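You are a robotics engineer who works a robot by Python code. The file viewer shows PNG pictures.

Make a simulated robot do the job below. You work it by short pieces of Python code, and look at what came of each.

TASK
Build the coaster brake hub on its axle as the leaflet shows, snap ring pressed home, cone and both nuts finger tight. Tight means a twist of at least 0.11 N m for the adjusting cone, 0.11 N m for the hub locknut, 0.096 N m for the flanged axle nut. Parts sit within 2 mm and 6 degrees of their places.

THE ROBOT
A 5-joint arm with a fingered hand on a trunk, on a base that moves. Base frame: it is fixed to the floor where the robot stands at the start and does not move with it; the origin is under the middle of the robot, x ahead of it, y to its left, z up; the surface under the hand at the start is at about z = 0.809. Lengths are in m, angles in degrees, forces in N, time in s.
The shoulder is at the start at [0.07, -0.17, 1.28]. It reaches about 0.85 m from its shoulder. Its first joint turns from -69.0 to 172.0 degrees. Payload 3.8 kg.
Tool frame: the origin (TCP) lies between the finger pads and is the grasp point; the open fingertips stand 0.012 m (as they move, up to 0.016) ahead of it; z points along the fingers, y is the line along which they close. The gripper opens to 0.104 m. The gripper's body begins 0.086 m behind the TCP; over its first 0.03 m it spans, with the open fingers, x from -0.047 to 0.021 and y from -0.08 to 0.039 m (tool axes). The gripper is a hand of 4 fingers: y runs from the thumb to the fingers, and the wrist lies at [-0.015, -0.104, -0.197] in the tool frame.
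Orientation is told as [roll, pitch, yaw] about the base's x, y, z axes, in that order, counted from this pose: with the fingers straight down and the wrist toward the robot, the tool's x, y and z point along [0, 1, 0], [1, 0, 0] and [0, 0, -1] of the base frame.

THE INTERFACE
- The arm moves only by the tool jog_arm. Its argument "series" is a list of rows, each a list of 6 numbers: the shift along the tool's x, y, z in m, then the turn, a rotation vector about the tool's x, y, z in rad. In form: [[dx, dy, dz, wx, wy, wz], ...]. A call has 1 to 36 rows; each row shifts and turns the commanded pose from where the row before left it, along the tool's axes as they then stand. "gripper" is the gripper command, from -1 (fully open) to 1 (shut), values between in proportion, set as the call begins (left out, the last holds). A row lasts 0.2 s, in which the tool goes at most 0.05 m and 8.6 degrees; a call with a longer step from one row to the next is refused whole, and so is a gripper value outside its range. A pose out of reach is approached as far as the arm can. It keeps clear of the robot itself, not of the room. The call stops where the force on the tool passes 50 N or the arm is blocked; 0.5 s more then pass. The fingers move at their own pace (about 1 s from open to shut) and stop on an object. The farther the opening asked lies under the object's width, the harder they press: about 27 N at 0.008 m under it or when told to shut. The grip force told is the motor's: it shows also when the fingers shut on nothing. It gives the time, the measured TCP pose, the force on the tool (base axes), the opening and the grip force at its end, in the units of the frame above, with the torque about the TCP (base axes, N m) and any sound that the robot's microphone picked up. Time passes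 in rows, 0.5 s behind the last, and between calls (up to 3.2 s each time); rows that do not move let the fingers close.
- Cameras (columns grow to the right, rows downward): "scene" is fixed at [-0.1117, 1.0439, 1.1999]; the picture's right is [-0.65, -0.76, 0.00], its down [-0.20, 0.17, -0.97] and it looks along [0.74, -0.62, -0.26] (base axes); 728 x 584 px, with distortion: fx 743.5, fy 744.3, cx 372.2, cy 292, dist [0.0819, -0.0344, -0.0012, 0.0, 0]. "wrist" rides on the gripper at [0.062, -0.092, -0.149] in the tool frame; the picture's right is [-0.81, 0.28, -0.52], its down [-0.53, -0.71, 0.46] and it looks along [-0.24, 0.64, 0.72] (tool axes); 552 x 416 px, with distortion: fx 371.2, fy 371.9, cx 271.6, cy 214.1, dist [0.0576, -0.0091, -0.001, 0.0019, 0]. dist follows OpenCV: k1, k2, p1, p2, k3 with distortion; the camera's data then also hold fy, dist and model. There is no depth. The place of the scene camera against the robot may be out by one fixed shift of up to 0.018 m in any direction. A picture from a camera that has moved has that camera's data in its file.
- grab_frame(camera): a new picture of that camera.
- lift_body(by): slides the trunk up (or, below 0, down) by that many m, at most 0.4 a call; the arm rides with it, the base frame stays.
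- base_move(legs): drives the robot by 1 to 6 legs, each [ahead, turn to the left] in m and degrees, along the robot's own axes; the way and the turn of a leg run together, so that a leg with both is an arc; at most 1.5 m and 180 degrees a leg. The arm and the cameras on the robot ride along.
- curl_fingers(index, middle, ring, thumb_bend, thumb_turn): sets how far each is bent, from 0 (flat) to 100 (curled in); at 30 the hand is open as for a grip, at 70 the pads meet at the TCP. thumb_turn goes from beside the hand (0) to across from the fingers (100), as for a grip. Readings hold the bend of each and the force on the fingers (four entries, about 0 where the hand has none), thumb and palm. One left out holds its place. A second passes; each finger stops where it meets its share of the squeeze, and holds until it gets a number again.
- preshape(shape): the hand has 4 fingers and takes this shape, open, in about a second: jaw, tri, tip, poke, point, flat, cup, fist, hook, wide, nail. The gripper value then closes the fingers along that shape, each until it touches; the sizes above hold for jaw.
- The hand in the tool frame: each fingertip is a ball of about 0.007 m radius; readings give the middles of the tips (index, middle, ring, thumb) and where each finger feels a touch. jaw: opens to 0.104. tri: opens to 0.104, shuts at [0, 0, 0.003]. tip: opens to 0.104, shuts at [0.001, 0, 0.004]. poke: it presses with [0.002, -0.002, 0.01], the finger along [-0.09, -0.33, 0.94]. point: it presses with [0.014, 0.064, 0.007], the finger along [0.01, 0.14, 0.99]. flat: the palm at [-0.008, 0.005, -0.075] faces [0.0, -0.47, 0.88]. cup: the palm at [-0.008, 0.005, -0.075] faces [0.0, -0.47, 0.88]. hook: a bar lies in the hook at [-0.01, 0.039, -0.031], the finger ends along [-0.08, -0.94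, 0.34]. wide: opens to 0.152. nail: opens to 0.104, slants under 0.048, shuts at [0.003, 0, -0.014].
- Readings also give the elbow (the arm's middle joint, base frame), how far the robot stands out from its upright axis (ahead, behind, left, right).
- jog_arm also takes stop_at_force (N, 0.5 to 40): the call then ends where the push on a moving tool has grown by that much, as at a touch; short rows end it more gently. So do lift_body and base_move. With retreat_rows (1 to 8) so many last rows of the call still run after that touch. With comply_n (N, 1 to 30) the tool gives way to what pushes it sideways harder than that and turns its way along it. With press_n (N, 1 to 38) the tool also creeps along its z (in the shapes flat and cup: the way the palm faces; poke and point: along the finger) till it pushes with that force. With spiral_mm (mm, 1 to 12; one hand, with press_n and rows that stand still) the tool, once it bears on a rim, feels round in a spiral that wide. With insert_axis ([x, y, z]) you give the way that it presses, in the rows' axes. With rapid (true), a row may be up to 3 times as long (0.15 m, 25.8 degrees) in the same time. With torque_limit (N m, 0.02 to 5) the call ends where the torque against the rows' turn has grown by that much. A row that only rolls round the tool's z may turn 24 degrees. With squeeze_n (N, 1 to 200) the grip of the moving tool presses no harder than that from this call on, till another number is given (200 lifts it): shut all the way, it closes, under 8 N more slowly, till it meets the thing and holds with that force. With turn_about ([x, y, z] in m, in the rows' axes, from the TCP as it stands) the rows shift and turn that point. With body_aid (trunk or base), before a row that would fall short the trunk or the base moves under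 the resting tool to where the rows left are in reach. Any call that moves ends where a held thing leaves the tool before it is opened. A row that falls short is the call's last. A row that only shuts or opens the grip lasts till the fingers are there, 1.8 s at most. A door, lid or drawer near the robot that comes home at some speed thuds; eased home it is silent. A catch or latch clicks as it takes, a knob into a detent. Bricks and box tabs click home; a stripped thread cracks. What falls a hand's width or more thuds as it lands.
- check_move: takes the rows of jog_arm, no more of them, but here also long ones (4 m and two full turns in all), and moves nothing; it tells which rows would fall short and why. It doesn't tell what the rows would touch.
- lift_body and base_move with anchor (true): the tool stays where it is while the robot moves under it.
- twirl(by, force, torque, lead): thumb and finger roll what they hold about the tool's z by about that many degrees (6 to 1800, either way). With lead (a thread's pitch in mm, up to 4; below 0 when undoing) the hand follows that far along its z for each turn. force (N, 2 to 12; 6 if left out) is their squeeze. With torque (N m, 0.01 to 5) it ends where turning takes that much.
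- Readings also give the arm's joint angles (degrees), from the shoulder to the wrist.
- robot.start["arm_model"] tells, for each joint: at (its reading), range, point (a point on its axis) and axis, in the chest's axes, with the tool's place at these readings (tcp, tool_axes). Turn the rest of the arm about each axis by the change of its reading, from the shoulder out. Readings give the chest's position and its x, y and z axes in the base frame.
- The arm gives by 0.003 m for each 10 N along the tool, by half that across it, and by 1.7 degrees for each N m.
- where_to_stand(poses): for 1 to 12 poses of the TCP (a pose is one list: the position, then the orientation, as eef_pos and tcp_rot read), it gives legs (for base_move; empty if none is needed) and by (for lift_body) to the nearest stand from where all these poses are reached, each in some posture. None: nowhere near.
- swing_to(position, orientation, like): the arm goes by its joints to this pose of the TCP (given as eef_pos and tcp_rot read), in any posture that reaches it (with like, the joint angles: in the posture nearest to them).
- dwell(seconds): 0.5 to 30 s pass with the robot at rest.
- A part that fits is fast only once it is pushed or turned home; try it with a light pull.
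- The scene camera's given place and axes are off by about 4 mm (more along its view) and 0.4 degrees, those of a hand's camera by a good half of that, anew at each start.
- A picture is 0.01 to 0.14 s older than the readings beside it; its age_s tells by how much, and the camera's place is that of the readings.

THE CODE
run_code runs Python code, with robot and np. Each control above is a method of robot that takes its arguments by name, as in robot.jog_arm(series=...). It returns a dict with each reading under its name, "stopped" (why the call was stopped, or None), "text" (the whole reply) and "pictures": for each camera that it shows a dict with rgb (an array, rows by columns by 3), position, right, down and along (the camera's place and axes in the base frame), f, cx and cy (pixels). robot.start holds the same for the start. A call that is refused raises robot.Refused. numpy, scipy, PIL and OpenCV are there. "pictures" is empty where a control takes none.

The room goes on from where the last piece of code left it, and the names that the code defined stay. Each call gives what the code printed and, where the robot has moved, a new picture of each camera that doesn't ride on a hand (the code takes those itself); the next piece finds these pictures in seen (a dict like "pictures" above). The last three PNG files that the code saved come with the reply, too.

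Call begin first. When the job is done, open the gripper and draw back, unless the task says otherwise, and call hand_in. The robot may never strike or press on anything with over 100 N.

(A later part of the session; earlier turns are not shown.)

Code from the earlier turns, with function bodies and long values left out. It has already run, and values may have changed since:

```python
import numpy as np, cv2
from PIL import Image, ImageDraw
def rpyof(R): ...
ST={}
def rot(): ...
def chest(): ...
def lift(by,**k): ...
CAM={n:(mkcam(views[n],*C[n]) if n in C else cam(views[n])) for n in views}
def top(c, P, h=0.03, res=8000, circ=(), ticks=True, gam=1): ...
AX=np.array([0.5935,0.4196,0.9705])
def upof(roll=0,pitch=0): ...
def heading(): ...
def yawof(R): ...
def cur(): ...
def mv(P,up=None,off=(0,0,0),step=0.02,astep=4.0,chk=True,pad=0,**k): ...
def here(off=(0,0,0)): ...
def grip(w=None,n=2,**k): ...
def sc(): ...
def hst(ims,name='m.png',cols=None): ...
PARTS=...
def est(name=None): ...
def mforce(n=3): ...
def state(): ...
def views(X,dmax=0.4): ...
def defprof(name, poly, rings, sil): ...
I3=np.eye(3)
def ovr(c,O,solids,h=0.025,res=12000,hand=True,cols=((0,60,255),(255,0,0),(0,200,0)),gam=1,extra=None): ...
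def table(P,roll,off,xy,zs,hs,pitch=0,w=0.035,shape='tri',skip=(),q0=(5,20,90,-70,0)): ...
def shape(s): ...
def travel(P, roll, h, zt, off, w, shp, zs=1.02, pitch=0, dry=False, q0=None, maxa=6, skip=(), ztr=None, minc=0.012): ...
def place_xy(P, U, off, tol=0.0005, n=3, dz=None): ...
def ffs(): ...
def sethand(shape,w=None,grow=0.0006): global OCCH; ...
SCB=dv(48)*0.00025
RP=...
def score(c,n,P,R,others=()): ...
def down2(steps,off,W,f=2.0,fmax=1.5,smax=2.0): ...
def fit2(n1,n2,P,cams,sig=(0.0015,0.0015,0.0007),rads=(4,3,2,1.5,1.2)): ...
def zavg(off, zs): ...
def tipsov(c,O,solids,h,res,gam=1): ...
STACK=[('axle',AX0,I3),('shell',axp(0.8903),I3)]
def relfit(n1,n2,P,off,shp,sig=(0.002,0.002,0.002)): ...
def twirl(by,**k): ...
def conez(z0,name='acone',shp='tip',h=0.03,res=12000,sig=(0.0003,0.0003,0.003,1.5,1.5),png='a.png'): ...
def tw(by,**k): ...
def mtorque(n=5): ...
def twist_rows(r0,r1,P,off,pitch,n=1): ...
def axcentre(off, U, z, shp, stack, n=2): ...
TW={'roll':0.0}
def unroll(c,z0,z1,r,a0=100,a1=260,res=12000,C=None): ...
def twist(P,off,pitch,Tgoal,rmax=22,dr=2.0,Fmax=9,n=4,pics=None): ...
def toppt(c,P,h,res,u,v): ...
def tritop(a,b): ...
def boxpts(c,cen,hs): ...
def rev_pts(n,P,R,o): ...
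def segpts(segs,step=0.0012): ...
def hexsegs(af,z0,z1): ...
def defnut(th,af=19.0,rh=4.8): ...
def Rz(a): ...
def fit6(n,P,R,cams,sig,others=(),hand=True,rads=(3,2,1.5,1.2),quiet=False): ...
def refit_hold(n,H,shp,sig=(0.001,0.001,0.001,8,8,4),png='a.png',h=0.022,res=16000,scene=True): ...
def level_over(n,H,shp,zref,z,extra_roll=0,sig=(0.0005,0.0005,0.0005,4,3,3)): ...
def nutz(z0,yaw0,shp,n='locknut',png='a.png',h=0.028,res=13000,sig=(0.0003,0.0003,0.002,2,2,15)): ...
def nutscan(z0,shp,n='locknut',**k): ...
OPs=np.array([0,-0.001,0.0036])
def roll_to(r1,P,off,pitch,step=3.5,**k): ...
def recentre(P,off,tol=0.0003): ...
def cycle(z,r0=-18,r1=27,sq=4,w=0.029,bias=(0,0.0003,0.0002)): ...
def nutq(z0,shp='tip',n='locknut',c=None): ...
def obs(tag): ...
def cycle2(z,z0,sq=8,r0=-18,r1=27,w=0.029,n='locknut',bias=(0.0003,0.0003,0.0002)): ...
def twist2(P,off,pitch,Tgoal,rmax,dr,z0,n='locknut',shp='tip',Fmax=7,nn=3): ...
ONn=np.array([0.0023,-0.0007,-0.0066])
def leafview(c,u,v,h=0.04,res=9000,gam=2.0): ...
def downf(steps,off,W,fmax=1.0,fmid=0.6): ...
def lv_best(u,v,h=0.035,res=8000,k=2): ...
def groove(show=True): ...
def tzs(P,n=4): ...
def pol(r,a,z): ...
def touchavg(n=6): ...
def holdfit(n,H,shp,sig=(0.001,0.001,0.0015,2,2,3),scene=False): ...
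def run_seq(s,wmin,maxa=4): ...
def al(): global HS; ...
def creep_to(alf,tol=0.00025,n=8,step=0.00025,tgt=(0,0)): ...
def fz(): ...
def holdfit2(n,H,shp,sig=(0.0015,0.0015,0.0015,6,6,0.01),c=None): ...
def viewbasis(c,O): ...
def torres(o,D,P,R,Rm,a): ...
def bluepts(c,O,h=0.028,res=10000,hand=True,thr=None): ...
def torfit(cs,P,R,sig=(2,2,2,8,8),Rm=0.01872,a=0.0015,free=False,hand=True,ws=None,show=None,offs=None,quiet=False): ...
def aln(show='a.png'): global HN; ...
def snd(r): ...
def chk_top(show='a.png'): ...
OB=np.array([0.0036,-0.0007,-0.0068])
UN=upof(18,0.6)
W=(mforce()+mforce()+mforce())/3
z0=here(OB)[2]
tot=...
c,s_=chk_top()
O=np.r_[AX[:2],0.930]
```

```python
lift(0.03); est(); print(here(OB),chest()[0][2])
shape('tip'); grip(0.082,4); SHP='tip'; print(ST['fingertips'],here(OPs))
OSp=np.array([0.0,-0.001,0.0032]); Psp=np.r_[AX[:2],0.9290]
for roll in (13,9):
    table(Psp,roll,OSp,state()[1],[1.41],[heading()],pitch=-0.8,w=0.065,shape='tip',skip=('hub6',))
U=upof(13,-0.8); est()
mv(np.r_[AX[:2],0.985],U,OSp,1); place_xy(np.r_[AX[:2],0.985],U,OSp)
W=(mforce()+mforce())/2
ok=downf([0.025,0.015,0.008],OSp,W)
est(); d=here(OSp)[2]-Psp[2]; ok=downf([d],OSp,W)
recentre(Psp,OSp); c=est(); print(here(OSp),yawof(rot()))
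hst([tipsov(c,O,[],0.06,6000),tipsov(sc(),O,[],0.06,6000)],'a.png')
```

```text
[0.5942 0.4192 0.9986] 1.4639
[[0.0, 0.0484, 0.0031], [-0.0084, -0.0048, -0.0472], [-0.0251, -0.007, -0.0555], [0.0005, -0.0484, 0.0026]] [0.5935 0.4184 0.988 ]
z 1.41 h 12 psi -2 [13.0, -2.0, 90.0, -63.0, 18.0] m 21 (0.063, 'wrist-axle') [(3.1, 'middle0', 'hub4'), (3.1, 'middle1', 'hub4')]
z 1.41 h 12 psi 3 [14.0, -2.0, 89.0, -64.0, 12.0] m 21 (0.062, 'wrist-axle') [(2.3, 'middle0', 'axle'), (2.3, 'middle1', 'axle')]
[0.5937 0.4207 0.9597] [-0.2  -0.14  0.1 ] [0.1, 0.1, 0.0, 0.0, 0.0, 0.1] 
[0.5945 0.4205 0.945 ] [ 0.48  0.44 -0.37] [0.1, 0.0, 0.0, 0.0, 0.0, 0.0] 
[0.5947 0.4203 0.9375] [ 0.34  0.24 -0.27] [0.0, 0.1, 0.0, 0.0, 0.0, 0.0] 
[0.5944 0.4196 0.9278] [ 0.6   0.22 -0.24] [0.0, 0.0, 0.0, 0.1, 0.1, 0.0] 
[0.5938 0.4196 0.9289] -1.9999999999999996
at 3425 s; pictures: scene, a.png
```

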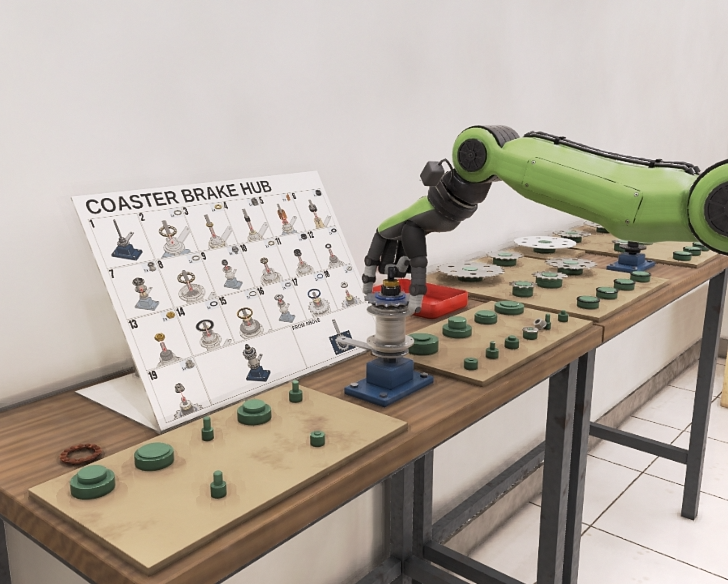

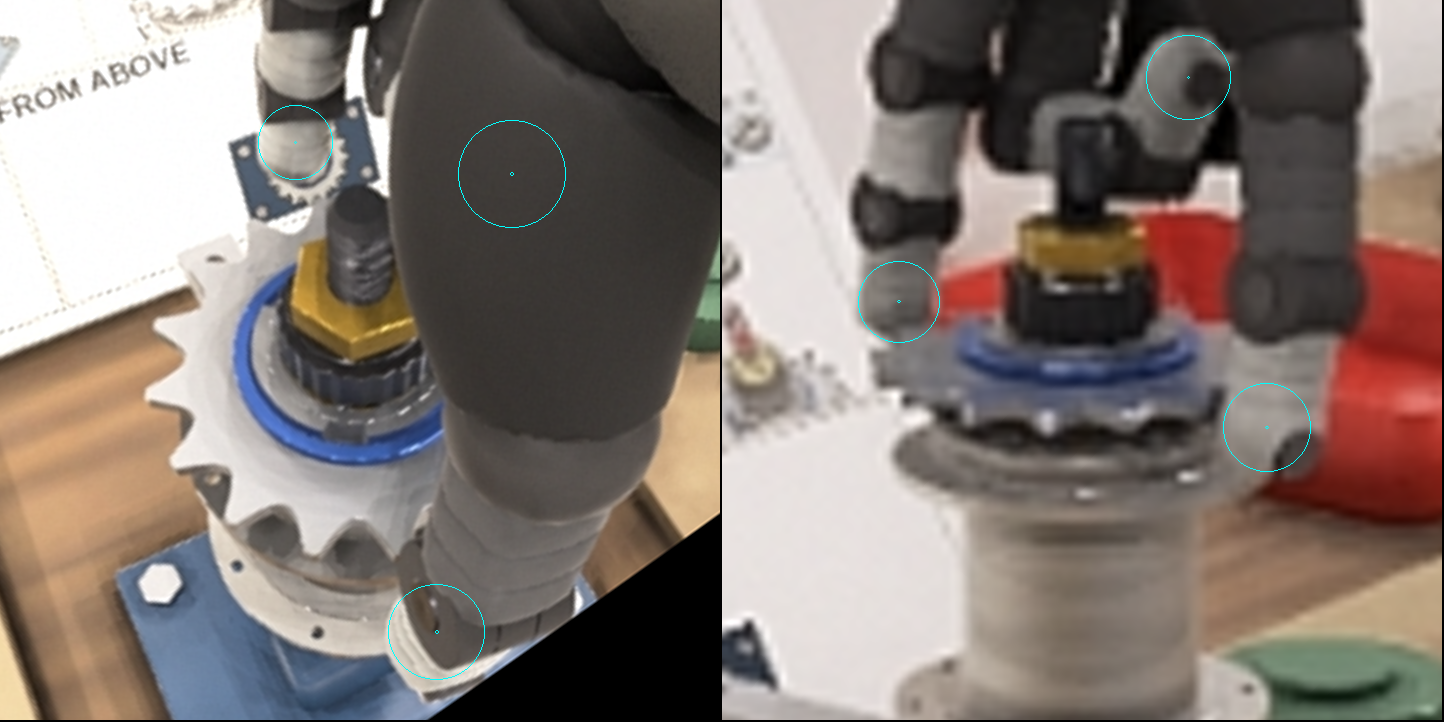

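```python
def spr(c=None):
    c=c or est(); sethand(SHP); out=[]
    for y in (-6,-2,2):
        P2,R2=fit6('sprocket',np.r_[AX[:2],0.9295],Rz(y),[c],[0.0005,0.0005,0.002,1,1,4],STACK[:-1],quiet=True); out.append((score(c,'sprocket',P2,R2),P2,R2))
    out.sort(key=lambda o:-o[0]); s0,P2,R2=out[0]; yw=np.degrees(np.arctan2(R2[1,0],R2[0,0]))
    print('sprocket %.2f'%s0,np.round(P2,4),'yaw %.1f'%yw,'tilt',np.round(np.degrees(R2[:2,2]),1)); return yw
W=(mforce()+mforce()+mforce())/3
grip(0.072,2); grip(None,6,squeeze_n=3); print(ST['opening'],ST['finger forces'],ST.get('touch'),mforce()-W)
y0=spr(); TW['roll']=13
if ST['opening']>0.058:
    for r1 in (11,9.5):
        roll_to(r1,Psp,OSp,-0.8,step=1); tz,F=tzs(Psp,3); print(r1,round(yawof(rot()),1),round(tz,3),np.round(F-W,1),ST['finger forces']); y=spr()
        if abs(tz)>0.06: break
    sA=sc()
    for i in range(5):
        lift(0.0007); F=fz(); print('pull',np.round(F,2),ST['finger forces'])
        if F[2]<-1.3: break
    sB=sc(); spr()
    lift(-0.0007*(i+1)); print(fz())
    hst([ovr(sA,O,[],0.04,11000),ovr(sB,O,[],0.04,11000)],'a.png')
```

```text
0.0664 [2.1, 0.0, 0.0, 0.0, 2.3, 0.0] [[0.0, 0.0338, 0.0045], None, None, [0.0001, -0.0343, 0.0034]] [-0.1767 -0.04   -0.35  ]
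sprocket 0.43 [0.5936 0.4199 0.9304] yaw -4.7 tilt [0.7 0. ]
11 0.8 -0.01 [-0.1  0.1  0.2] [2.1, 0.1, 0.0, 0.0, 2.3, 0.0]
sprocket 0.45 [0.5938 0.4196 0.9303] yaw -2.0 tilt [ 0.8 -0.2]
9.5 3.0 0.01 [-0.5 -0.1  0.4] [1.9, 0.1, 0.0, 0.0, 2.6, 0.0]
sprocket 0.42 [0.5936 0.42   0.9307] yaw 0.1 tilt [0.7 0.3]
pull [-0.33 -0.01 -0.57] [2.0, 0.0, 0.1, 0.0, 2.5, 0.1]
pull [-0.51  0.44 -0.8 ] [2.1, 0.0, 0.0, 0.0, 2.5, 0.0]
pull [-0.47  0.4  -1.34] [2.1, 0.0, 0.0, 0.0, 2.6, 0.1]
sprocket 0.43 [0.5937 0.4195 0.931 ] yaw 0.6 tilt [ 0.3 -0.2]
[-0.4267 -0.26   -0.03  ]
at 3444 s; pictures: scene, a.png
```

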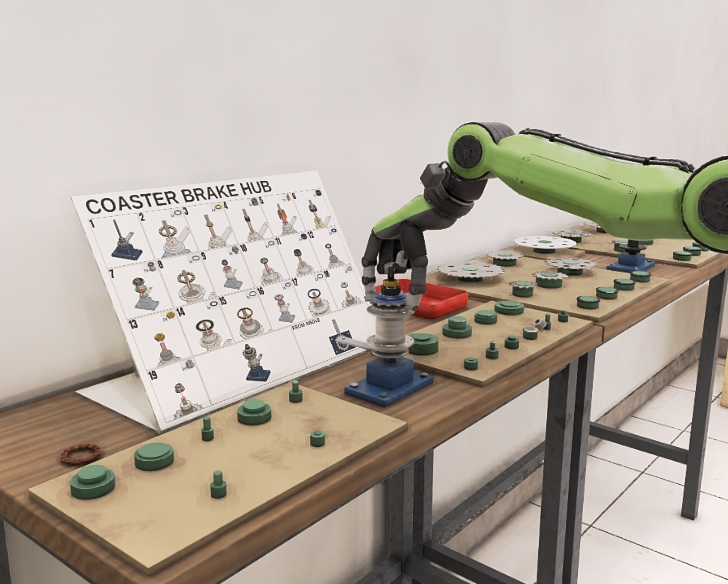

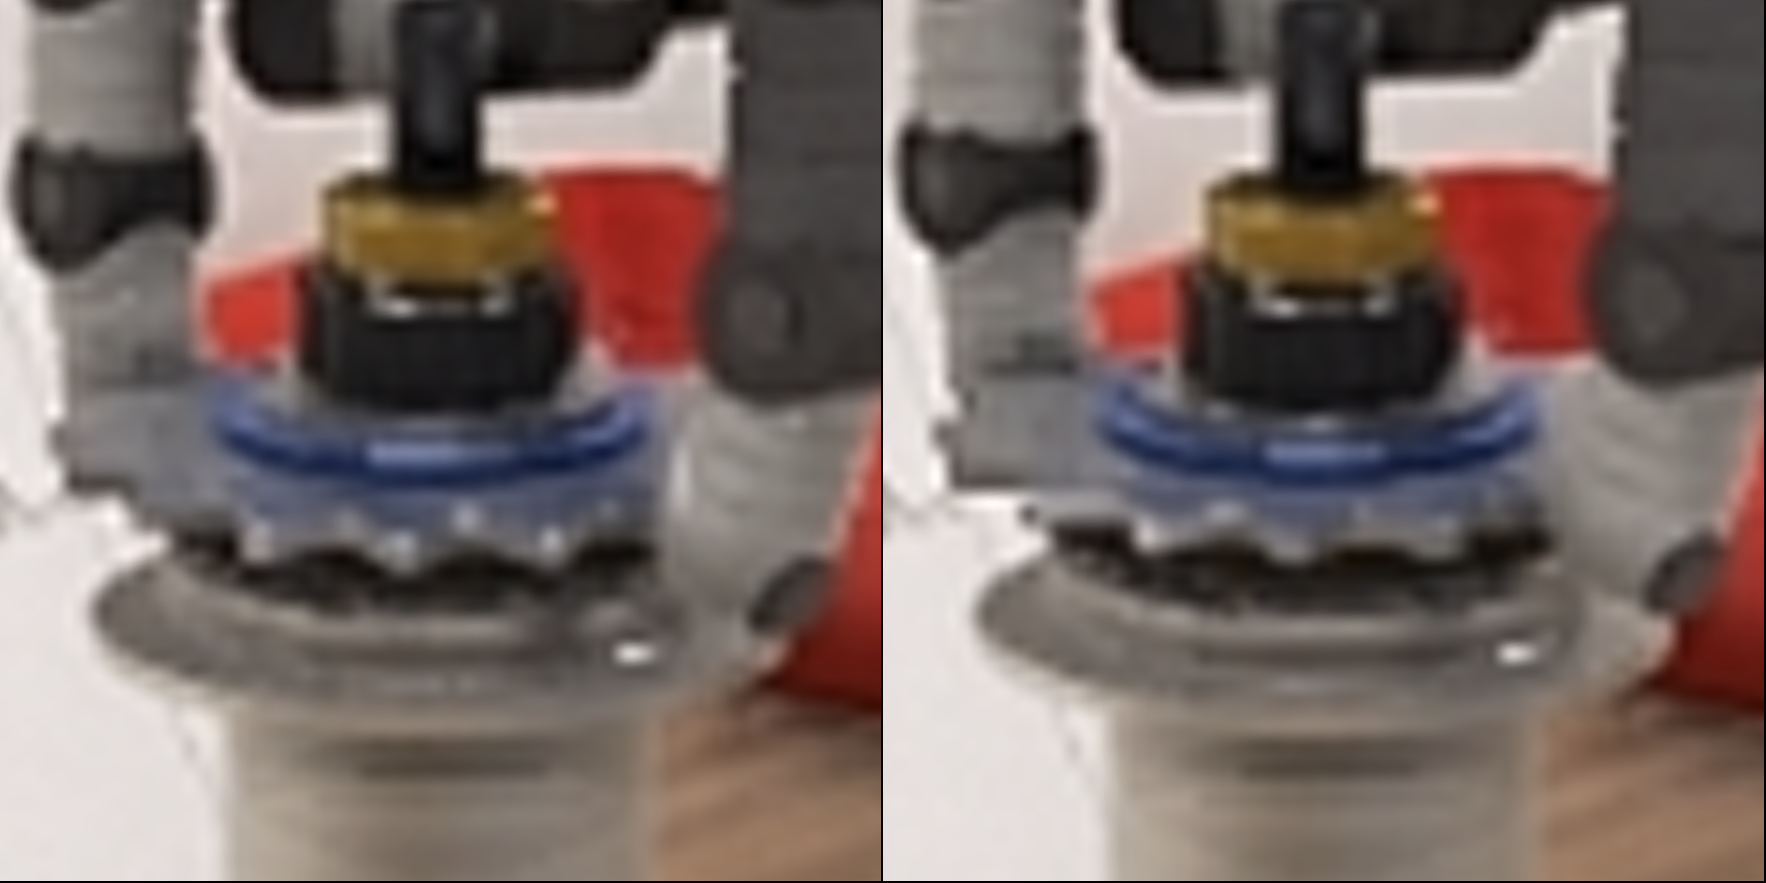

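```python
grip(0.082,4); print(ST['finger forces']); lift(0.02); lift(0.025)
c=est(); spr(c); CAM['snap1']=c
def grv(c):
    u=unroll(c,0.930,0.939,0.0172,120,200,20000)
    u=(255*(u/255.0)**2.0).astype(np.uint8)
    im=Image.fromarray(cv2.resize(u,None,fx=2,fy=2)); d=ImageDraw.Draw(im)
    for a in range(120,201,10):
        x=(a-120)*im.width/80; d.line([x,0,x,12],fill=(255,0,0)); d.text((x+2,12),str(a),fill=(255,0,0))
    return np.array(im)
hst([grv(c),top(c,np.r_[AX[:2],0.933],0.04,10000),ovr(sc(),O,[],0.04,10000)],'a.png',cols=2)
```

```text
[0.0, 0.1, 0.1, 0.1, 0.0, 0.0]
sprocket 0.58 [0.5938 0.4195 0.9306] yaw 0.4 tilt [0.4 0.3]
at 3448 s; pictures: scene, a.png
```

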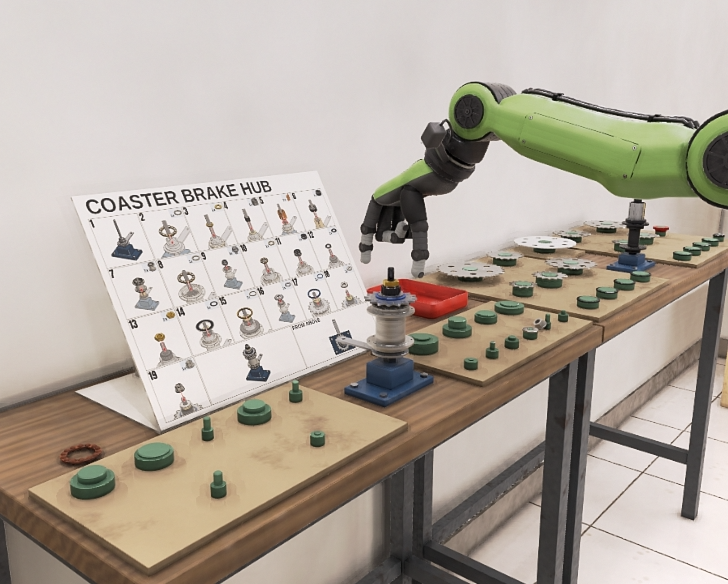

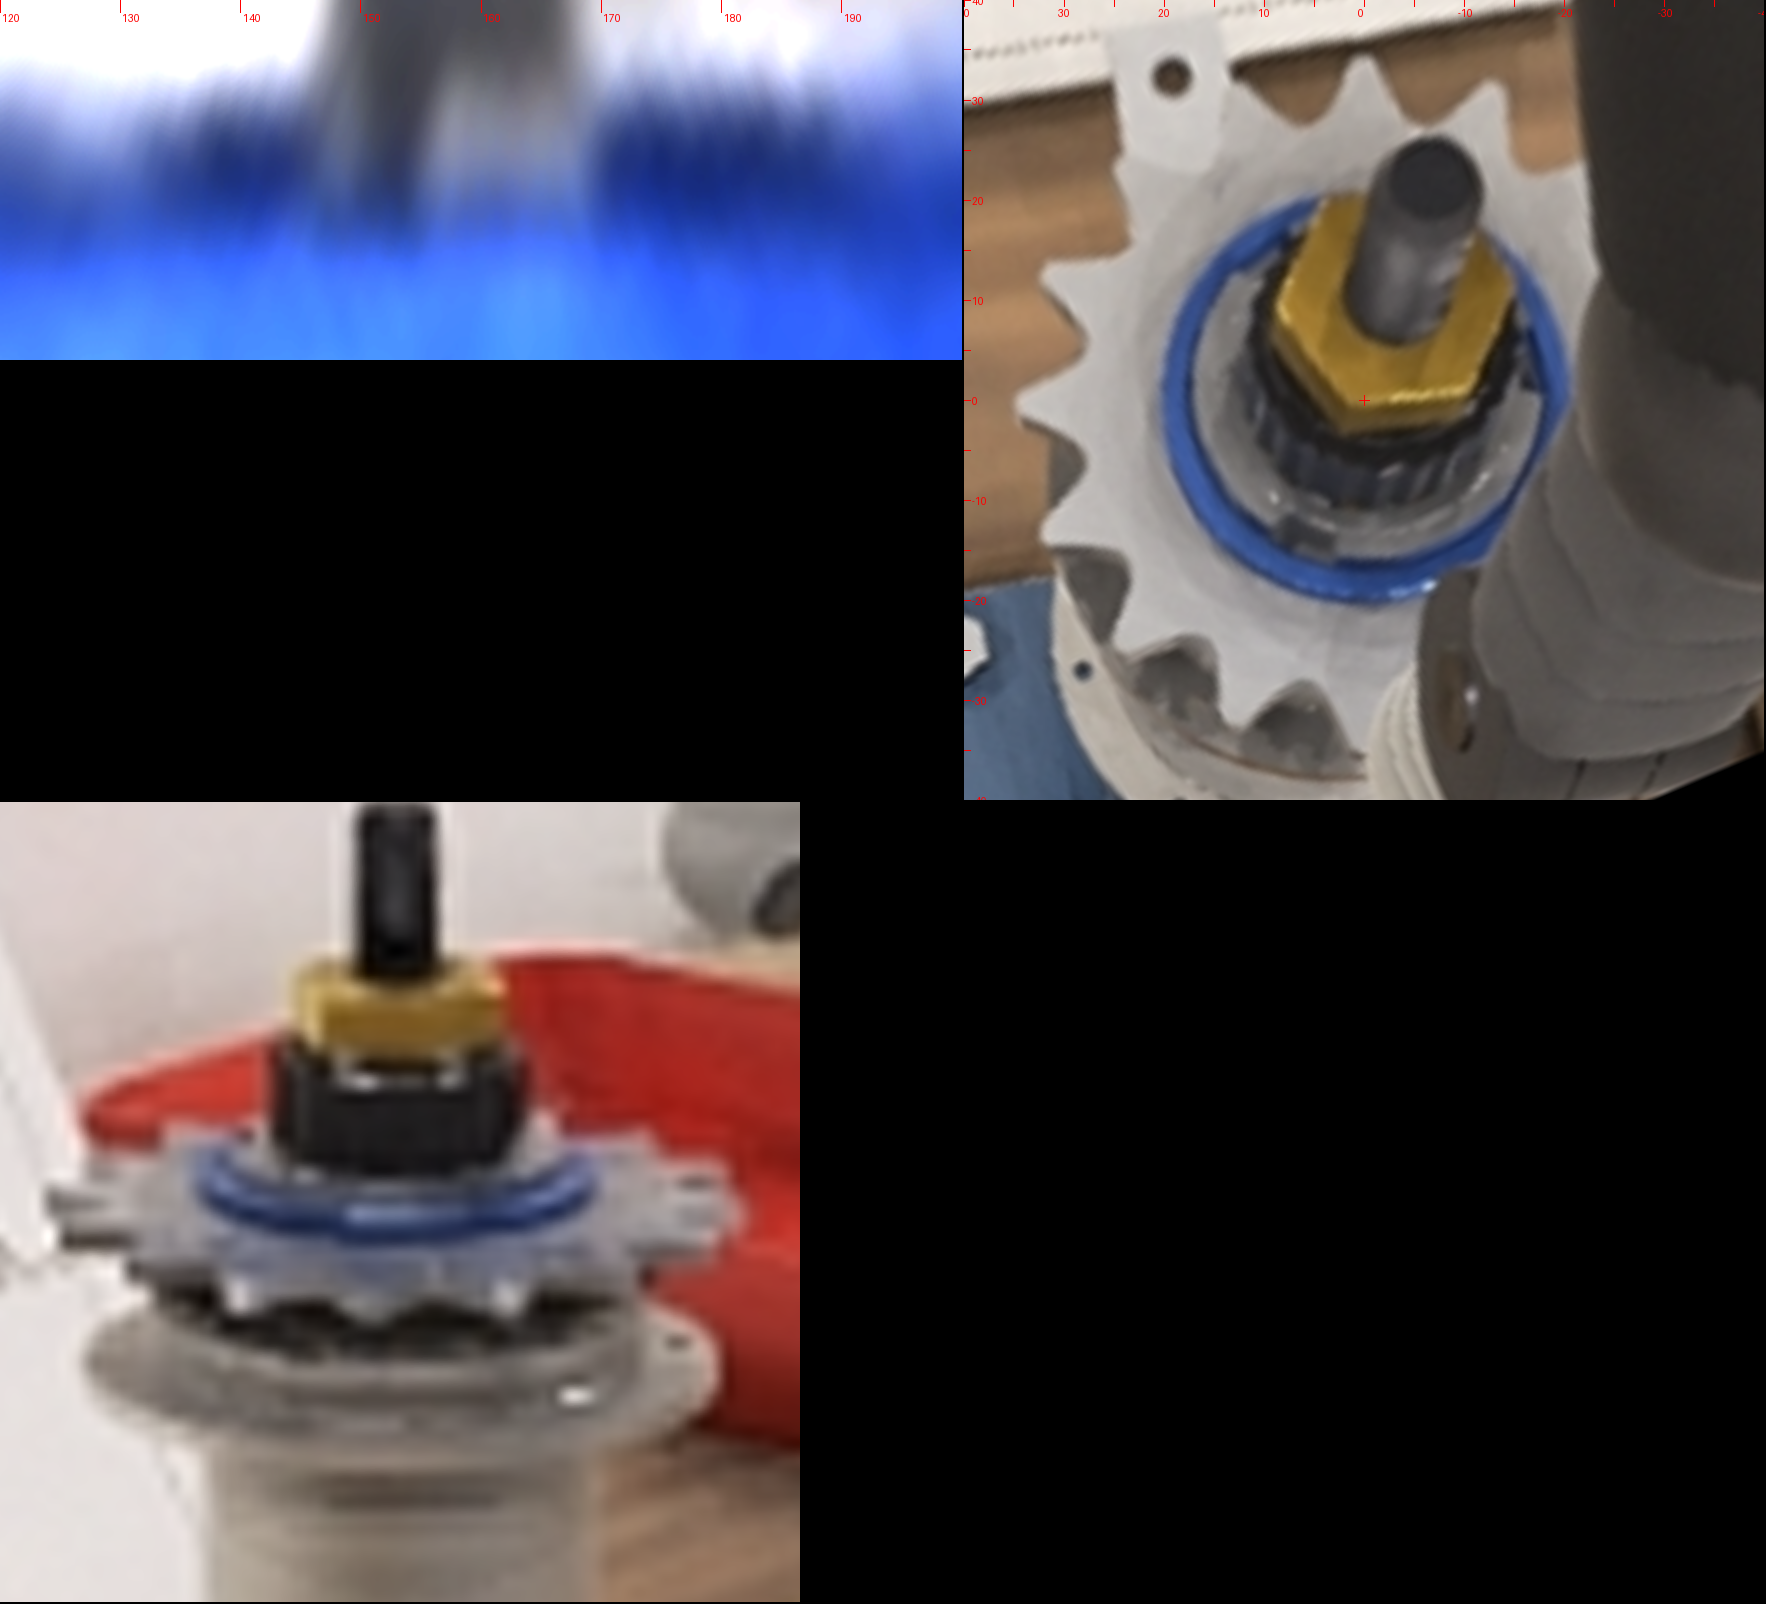

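```python
STACK.append(('snap',np.r_[AX[:2],0.932],I3))
PARTS['snap']=(0.6975,0.1085,0.0192,0.826)
for key,nm in (('silver','a.png'),('fnut','b.png')):
    Pn=RP[key]-[0,0,0.003 if key=='silver' else 0.008]
    vs=views(Pn,0.35); print([(round(float(a),3),b,c_) for a,b,c_ in vs[:10]])
    hh=0.022 if key=='silver' else 0.03
    ims=[ovr(CAM[n],Pn,[],hh,round(0.27/hh*1000)) for _,n,_ in vs[:5]]+[ovr(sc(),Pn,[],hh,round(0.27/hh*1000))]
    hst(ims,nm,cols=3)
```

```text
[(0.227, 'r6', [120.0, 314.0]), (0.247, 's6', [92.0, 257.0]), (0.27, 'r4', [236.0, 391.0]), (0.279, 'c0', [96.0, 262.0]), (0.283, 'n3', [435.0, 223.0]), (0.285, 'ac1', [382.0, 331.0]), (0.285, 'c1', [228.0, 378.0]), (0.29, 'r5', [302.0, 239.0]), (0.293, 'n2', [409.0, 234.0]), (0.3, 't1', [192.0, 360.0])]
[(0.243, 'r6', [176.0, 268.0]), (0.258, 's6', [163.0, 254.0]), (0.259, 's7', [102.0, 156.0]), (0.29, 'c0', [159.0, 259.0]), (0.29, 'r4', [281.0, 355.0]), (0.306, 'c1', [280.0, 378.0]), (0.318, 'ac1', [418.0, 325.0]), (0.318, 'n3', [444.0, 192.0]), (0.318, 't1', [235.0, 327.0]), (0.32, 'r5', [338.0, 227.0])]
at 3448 s; pictures: a.png, b.png
```

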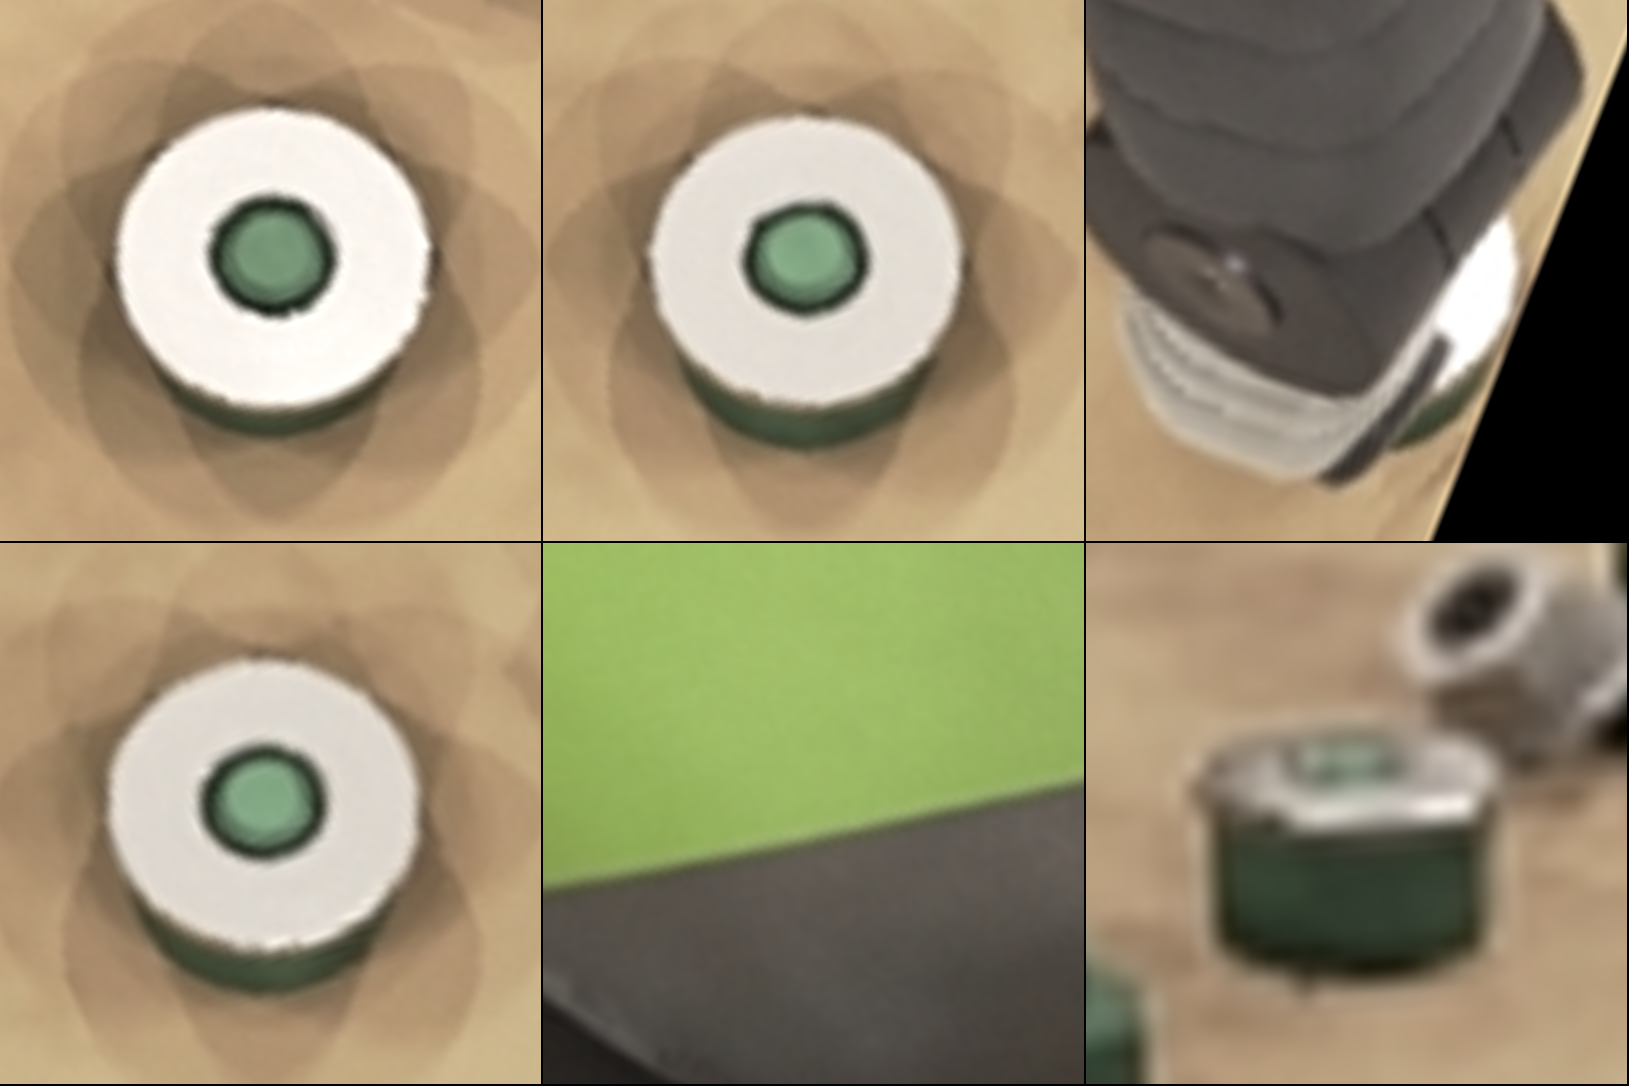

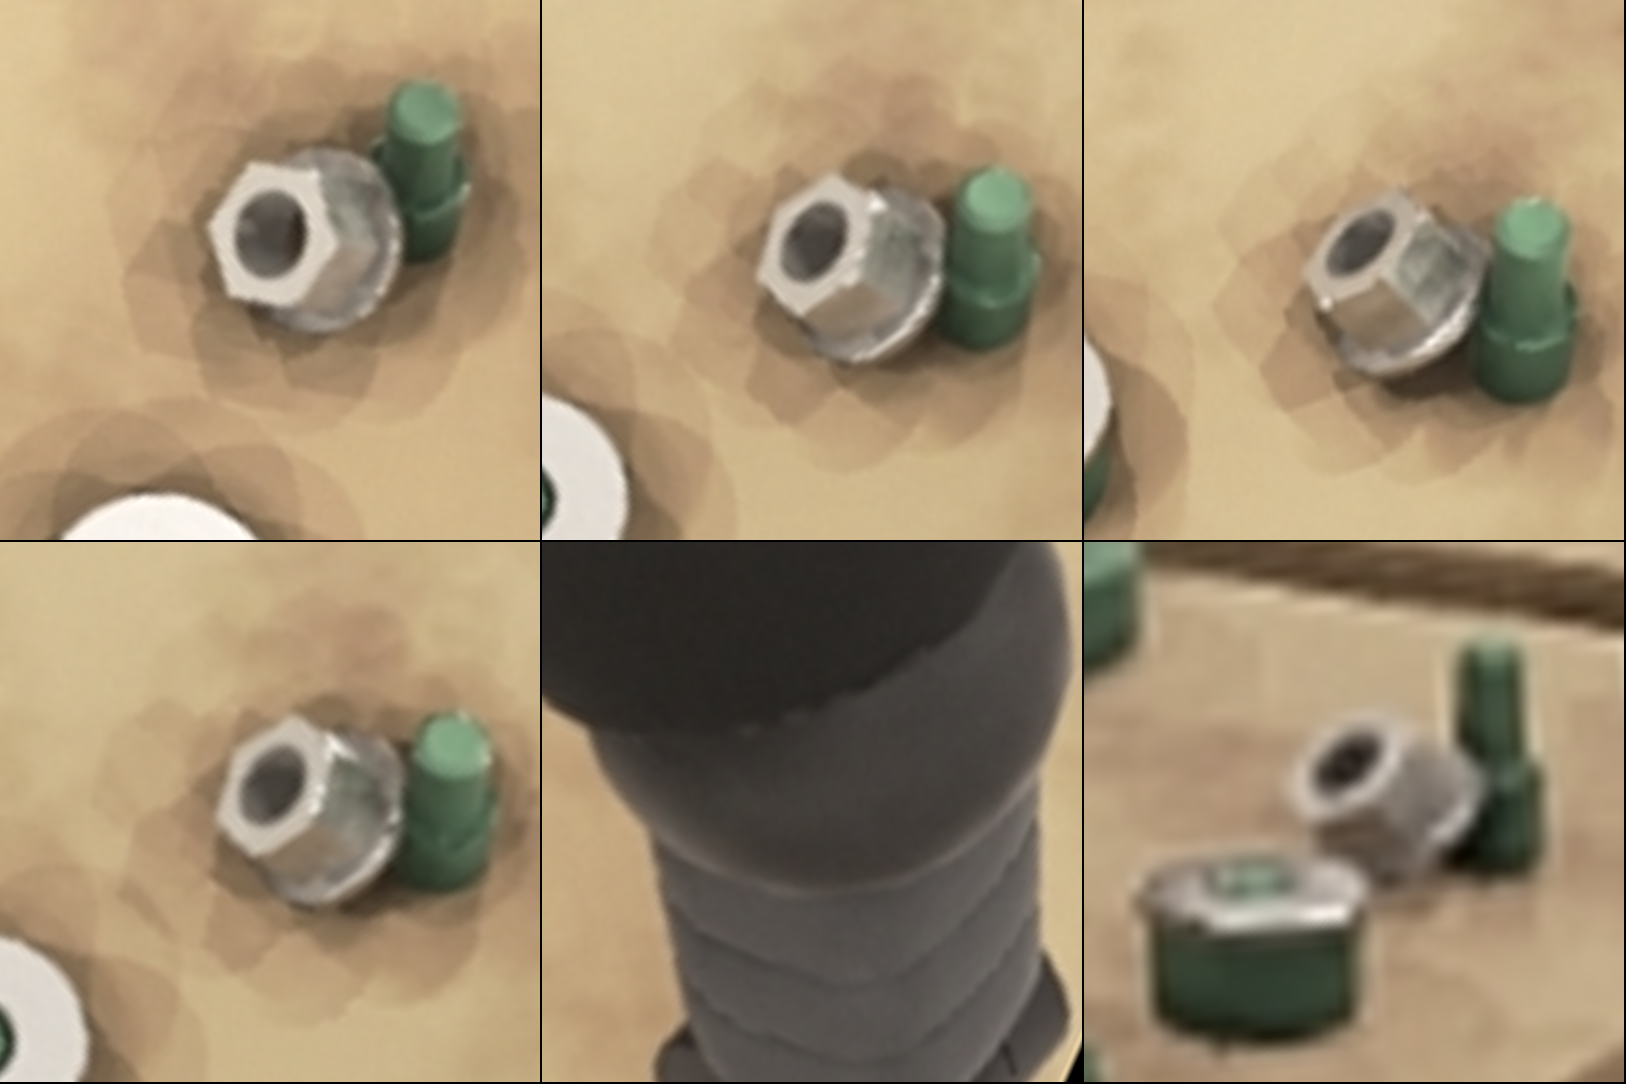

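```python
def mkw(ro=12.7,ri=4.9,t=2.3):
    defprof('swasher',[(ri,-t/2),(ro,-t/2),(ro,t/2),(ri,t/2)],[(ro-0.1,t/2),(ri,t/2),(ro-0.1,-t/2)],[])
cams=[CAM[n] for n in ('r6','s6','c0')]
for ro in (12.4,12.7,13.0):
    mkw(ro); print(ro); P_w,R_w=fit6('swasher',np.r_[0.5937,0.1195,0.8228],I3,cams[:1],[0.002,0.002,0.00005,0.2,0.2,0.01],hand=False); print(score(cams[0],'swasher',P_w,R_w))
mkw(12.7)
for c in cams: P_w,R_w=fit6('swasher',np.r_[0.5937,0.1195,0.8228],I3,[c],[0.002,0.002,0.00005,0.2,0.2,0.01],hand=False)
hst([ovr(cams[-1],P_w,[('swasher',P_w,R_w)],0.018,16000)],'a.png')
xy=state()[1]; PARTS['fnut']=(0.609,0.077,0.011,0.829)
table(P_w,0,ONn,xy,[1.24,1.30],[-8,0,6,12],pitch=0,w=0.028,shape='nail',skip=('silver',))
```

```text
12.4
swasher [0.594  0.1191 0.8228] d [ 0.3 -0.4  0. ] rot [-0.  -0.1  0. ] sd [0.06 0.06 0.05] [0.2 0.2 0. ]
0.535892519298083
12.7
swasher [0.5938 0.1191 0.8228] d [ 0.1 -0.4 -0. ] rot [ 0. -0. -0.] sd [0.05 0.05 0.05] [0.2 0.2 0. ]
0.6303101378055389
13.0
swasher [0.594  0.1189 0.8228] d [ 0.3 -0.6 -0. ] rot [ 0.  0. -0.] sd [0.07 0.07 0.05] [0.2 0.2 0. ]
0.31911104858342454
swasher [0.5938 0.1191 0.8228] d [ 0.1 -0.4 -0. ] rot [ 0. -0. -0.] sd [0.05 0.05 0.05] [0.2 0.2 0. ]
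swasher [0.5936 0.1201 0.8228] d [-0.1  0.6 -0. ] rot [ 0. -0. -0.] sd [0.06 0.06 0.05] [0.2 0.2 0. ]
swasher [0.5935 0.12   0.8228] d [-0.2  0.5 -0. ] rot [ 0.  0. -0.] sd [0.07 0.06 0.05] [0.2 0.2 0. ]
z 1.24 h -8 psi -19 [25.0, 7.0, 84.0, -73.0, 10.0] m 30 (0.066, 'wrist-table') [(10.2, 'ring2', 'fnut'), (11.2, 'ring1', 'fnut')]
z 1.24 h 0 psi -27 [20.0, 16.0, 90.0, -76.0, 26.0] m 39 (0.066, 'wrist-table') [(10.2, 'ring2', 'fnut'), (11.2, 'ring1', 'fnut')]
z 1.24 h 6 psi -34 [16.0, 23.0, 93.0, -80.0, 39.0] m 35 (0.066, 'wrist-table') [(9.9, 'index1', 'fnut'), (10.1, 'index0', 'fnut')]
z 1.24 h 12 psi -44 [12.0, 30.0, 95.0, -85.0, 55.0] m 30 (0.066, 'wrist-table') [(3.9, 'index1', 'fnut'), (4.6, 'index0', 'fnut')]
z 1.30 h -8 psi -18 [24.0, 6.0, 74.0, -61.0, 9.0] m 29 (0.066, 'wrist-table') [(10.2, 'ring2', 'fnut'), (11.2, 'ring1', 'fnut')]
z 1.30 h 0 psi -24 [18.0, 15.0, 80.0, -65.0, 24.0] m 38 (0.066, 'wrist-table') [(10.2, 'ring2', 'fnut'), (11.2, 'ring1', 'fnut')]
z 1.30 h 6 psi -30 [14.0, 22.0, 84.0, -67.0, 36.0] m 45 (0.066, 'wrist-table') [(10.2, 'ring2', 'fnut'), (10.8, 'ring2', 'fpeg')]
z 1.30 h 12 psi -37 [9.0, 28.0, 87.0, -71.0, 51.0] m 44 (0.066, 'wrist-table') [(7.8, 'index1', 'fnut'), (8.2, 'index0', 'fnut')]
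at 3448 s; pictures: a.png
```

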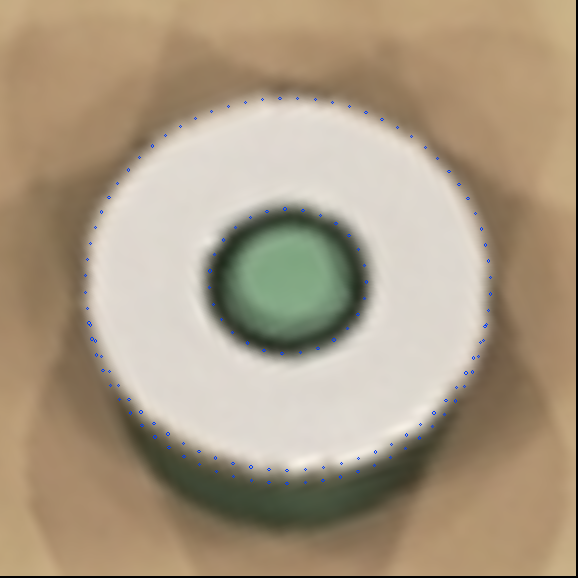

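```python
lift(0.025); shape('nail'); grip(0.014,4); SHP='nail'; est(); print(here(ONn),ST['fingertips'])
P_w=np.r_[0.5937,0.1195,0.8228]
s=travel(np.r_[P_w[:2],0.858],0,12,1.33,ONn,0.028,'nail',zs=0.995,pitch=0,skip=('silver',),q0=(9,28,87,-71,51))
print(ST['stopped'])
UW=upof(0,0); place_xy(np.r_[P_w[:2],0.858],UW,ONn)
c=est(); s_=sc(); sethand('nail'); print(here(ONn)); CAM['w18']=c
P_w,R_w=fit6('swasher',P_w,I3,[c],[0.002,0.002,0.0001,0.2,0.2,0.01])
hst([c['rgb'],tipsov(c,P_w,[('swasher',P_w,R_w)],0.04,7000),tipsov(s_,P_w+[0,0,0.02],[('swasher',P_w+SCB,R_w)],0.06,4500)],'a.png')
```

```text
[0.594  0.4203 1.0088] [[0.0027, 0.014, -0.0146], [-0.0095, -0.0047, -0.0471], [-0.0244, -0.0065, -0.0549], [0.0022, -0.0148, -0.0143]]
travel (0.0398, (39.8, 'thumb0', 'axle'), (0.124, 'wrist-axle'), [0.594, 0.397, 0.995]) 0.978 psi -37.8 q [10.0, 28.0, 87.0, -72.0, 51.0] end (0.0334, (33.4, 'index0', 'fnut'), (0.101, 'wrist-table'))
 t 3458.2 p [0.5941, 0.1167, 0.8517] rpy [-0.1, 0.0, -37.9] F [-0.7, 0.5, 0.2] T [0.02, 0.01, -0.02] op 0.0146 g 0.1 q [9.8, 28.3, 86.0, -71.8, 50.9] base [0.0074, 0.4178, 11.8] cz 1.3322
None
[0.5948 0.1198 0.8578]
swasher [0.5935 0.1202 0.8228] d [-0.2  0.7 -0. ] rot [-0.  0.  0.] sd [0.07 0.09 0.1 ] [0.2 0.2 0. ]
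at 3460 s; pictures: scene, a.png
```

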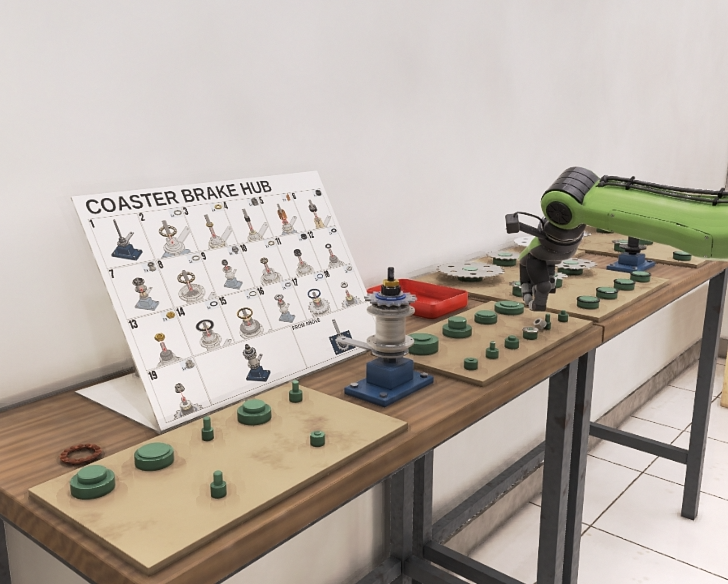

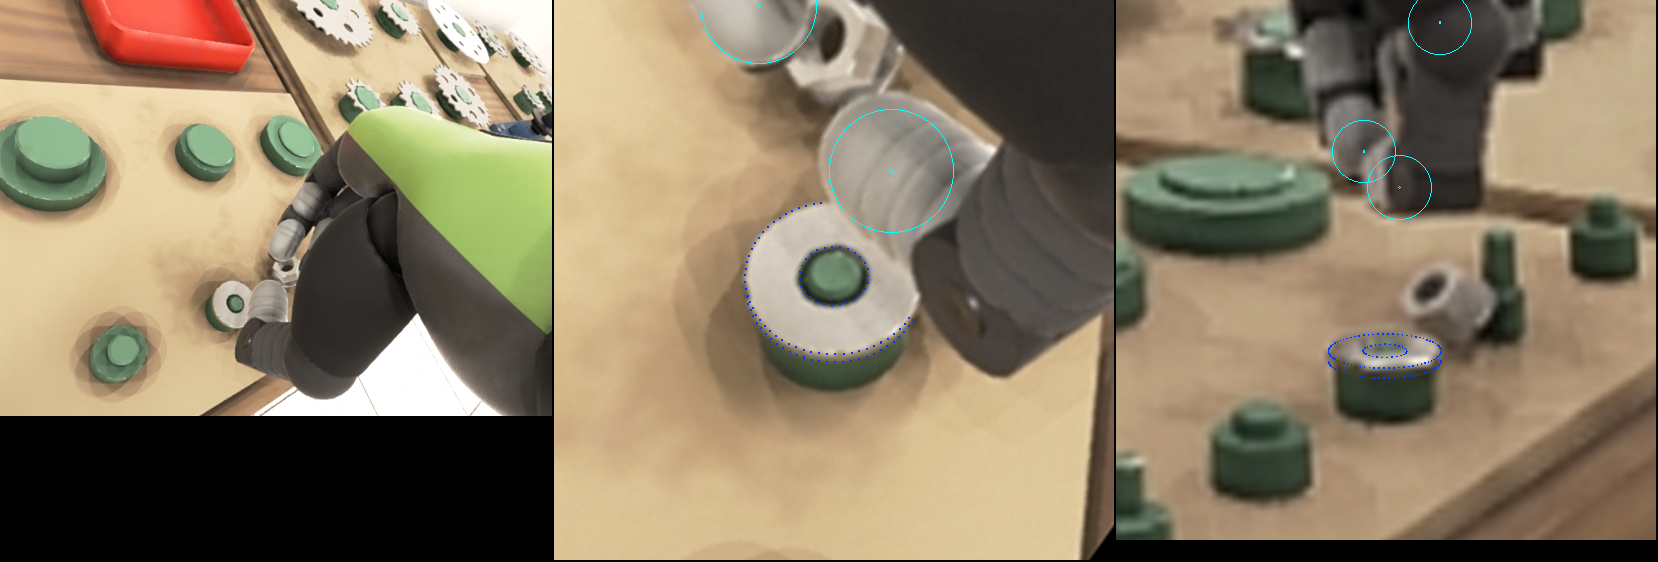

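```python
W=(mforce()+mforce())/2
ok=downf([0.018,0.009],ONn,W)
c=est(); sethand('nail'); P_w,R_w=fit6('swasher',P_w,I3,[c],[0.002,0.002,0.0001,0.2,0.2,0.01]); t,Rt=cur(); print('in tool',(P_w-t)@Rt, c['n'])
z0=here(ONn)[2]; tot=0
for d in [0.003,0.0015]+[0.0006]*12:
    lift(-d); tot+=d; F=mforce()-W; print(round(z0-tot,4),np.round(F,2),ST['finger forces'],ST.get('touch'))
    if F[2]>1.0 and max(ST['finger forces'])>0.7: break
c=est(); s_=sc(); print(here(ONn)); m=touchavg(4)
sethand('nail'); P2,R2=fit6('swasher',P_w,I3,[c],[0.002,0.002,0.0001,0.2,0.2,0.01]); t,Rt=cur(); print('in tool',(P2-t)@Rt, c['n'])
hst([tipsov(c,P_w,[('swasher',P2,R2)],0.035,10000),tipsov(s_,P_w,[('swasher',P2+SCB,R2)],0.035,10000)],'a.png')
```

```text
[0.5959 0.1197 0.8402] [ 0.1   0.31 -0.02] [0.1, 0.0, 0.0, 0.0, 0.1, 0.1] 
[0.5936 0.1203 0.8323] [ 0.28  0.2  -0.02] [0.1, 0.0, 0.0, 0.1, 0.0, 0.0] 
swasher [0.5931 0.1203 0.8228] d [-0.5  0.1 -0. ] rot [-0.  0. -0.] sd [0.08 0.11 0.1 ] [0.2 0.2 0. ]
in tool [ 0.0018 -0.002   0.0025] 0
0.8289 [ 0.3   0.41 -0.08] [0.0, 0.0, 0.1, 0.1, 0.1, 0.1] None
0.8274 [ 0.29 -0.25 -0.06] [0.1, 0.0, 0.0, 0.1, 0.1, 0.0] None
0.8268 [ 0.34  0.55 -0.06] [0.1, 0.0, 0.0, 0.1, 0.0, 0.0] None
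0.8262 [ 0.12  0.02 -0.16] [0.1, 0.0, 0.0, 0.0, 0.1, 0.0] None
0.8256 [-0.08 -0.11  0.04] [0.0, 0.1, 0.0, 0.0, 0.0, 0.1] None
0.825 [-0.04  0.44  0.06] [0.1, 0.0, 0.0, 0.1, 0.0, 0.0] None
0.8244 [ 0.06  0.33 -0.08] [0.0, 0.1, 0.0, 0.0, 0.0, 0.0] None
0.8238 [ 0.2  -0.11 -0.12] [0.0, 0.0, 0.0, 0.1, 0.0, 0.1] None
0.8232 [0.01 0.24 0.28] [1.1, 0.0, 0.1, 0.0, 0.1, 0.1] [[0.0064, 0.0105, -0.0062], None, None, None]
0.8226 [-0.26  0.15  1.25] [0.8, 0.0, 0.0, 0.0, 0.1, 0.0] [[0.0071, 0.01, -0.0068], None, None, None]
[0.5954 0.1198 0.8228]
touch [[7.0, 9.6, -6.8], [nan, nan, nan], [nan, nan, nan], [nan, nan, nan]] tips [[3.1, 14.0, -13.3], [-9.3, -4.7, -48.4], [2.1, -14.1, -16.0]] f [2.2 0.  0.  0.  0.2 0. ] op 0.014
swasher [0.5947 0.1195 0.8228] d [ 1.7 -0.8 -0. ] rot [ 0.1  0.  -0. ] sd [0.09 0.1  0.1 ] [0.2 0.2 0. ]
in tool [ 0.0022  0.0001 -0.007 ] 0
at 3481 s; pictures: scene, a.png
```

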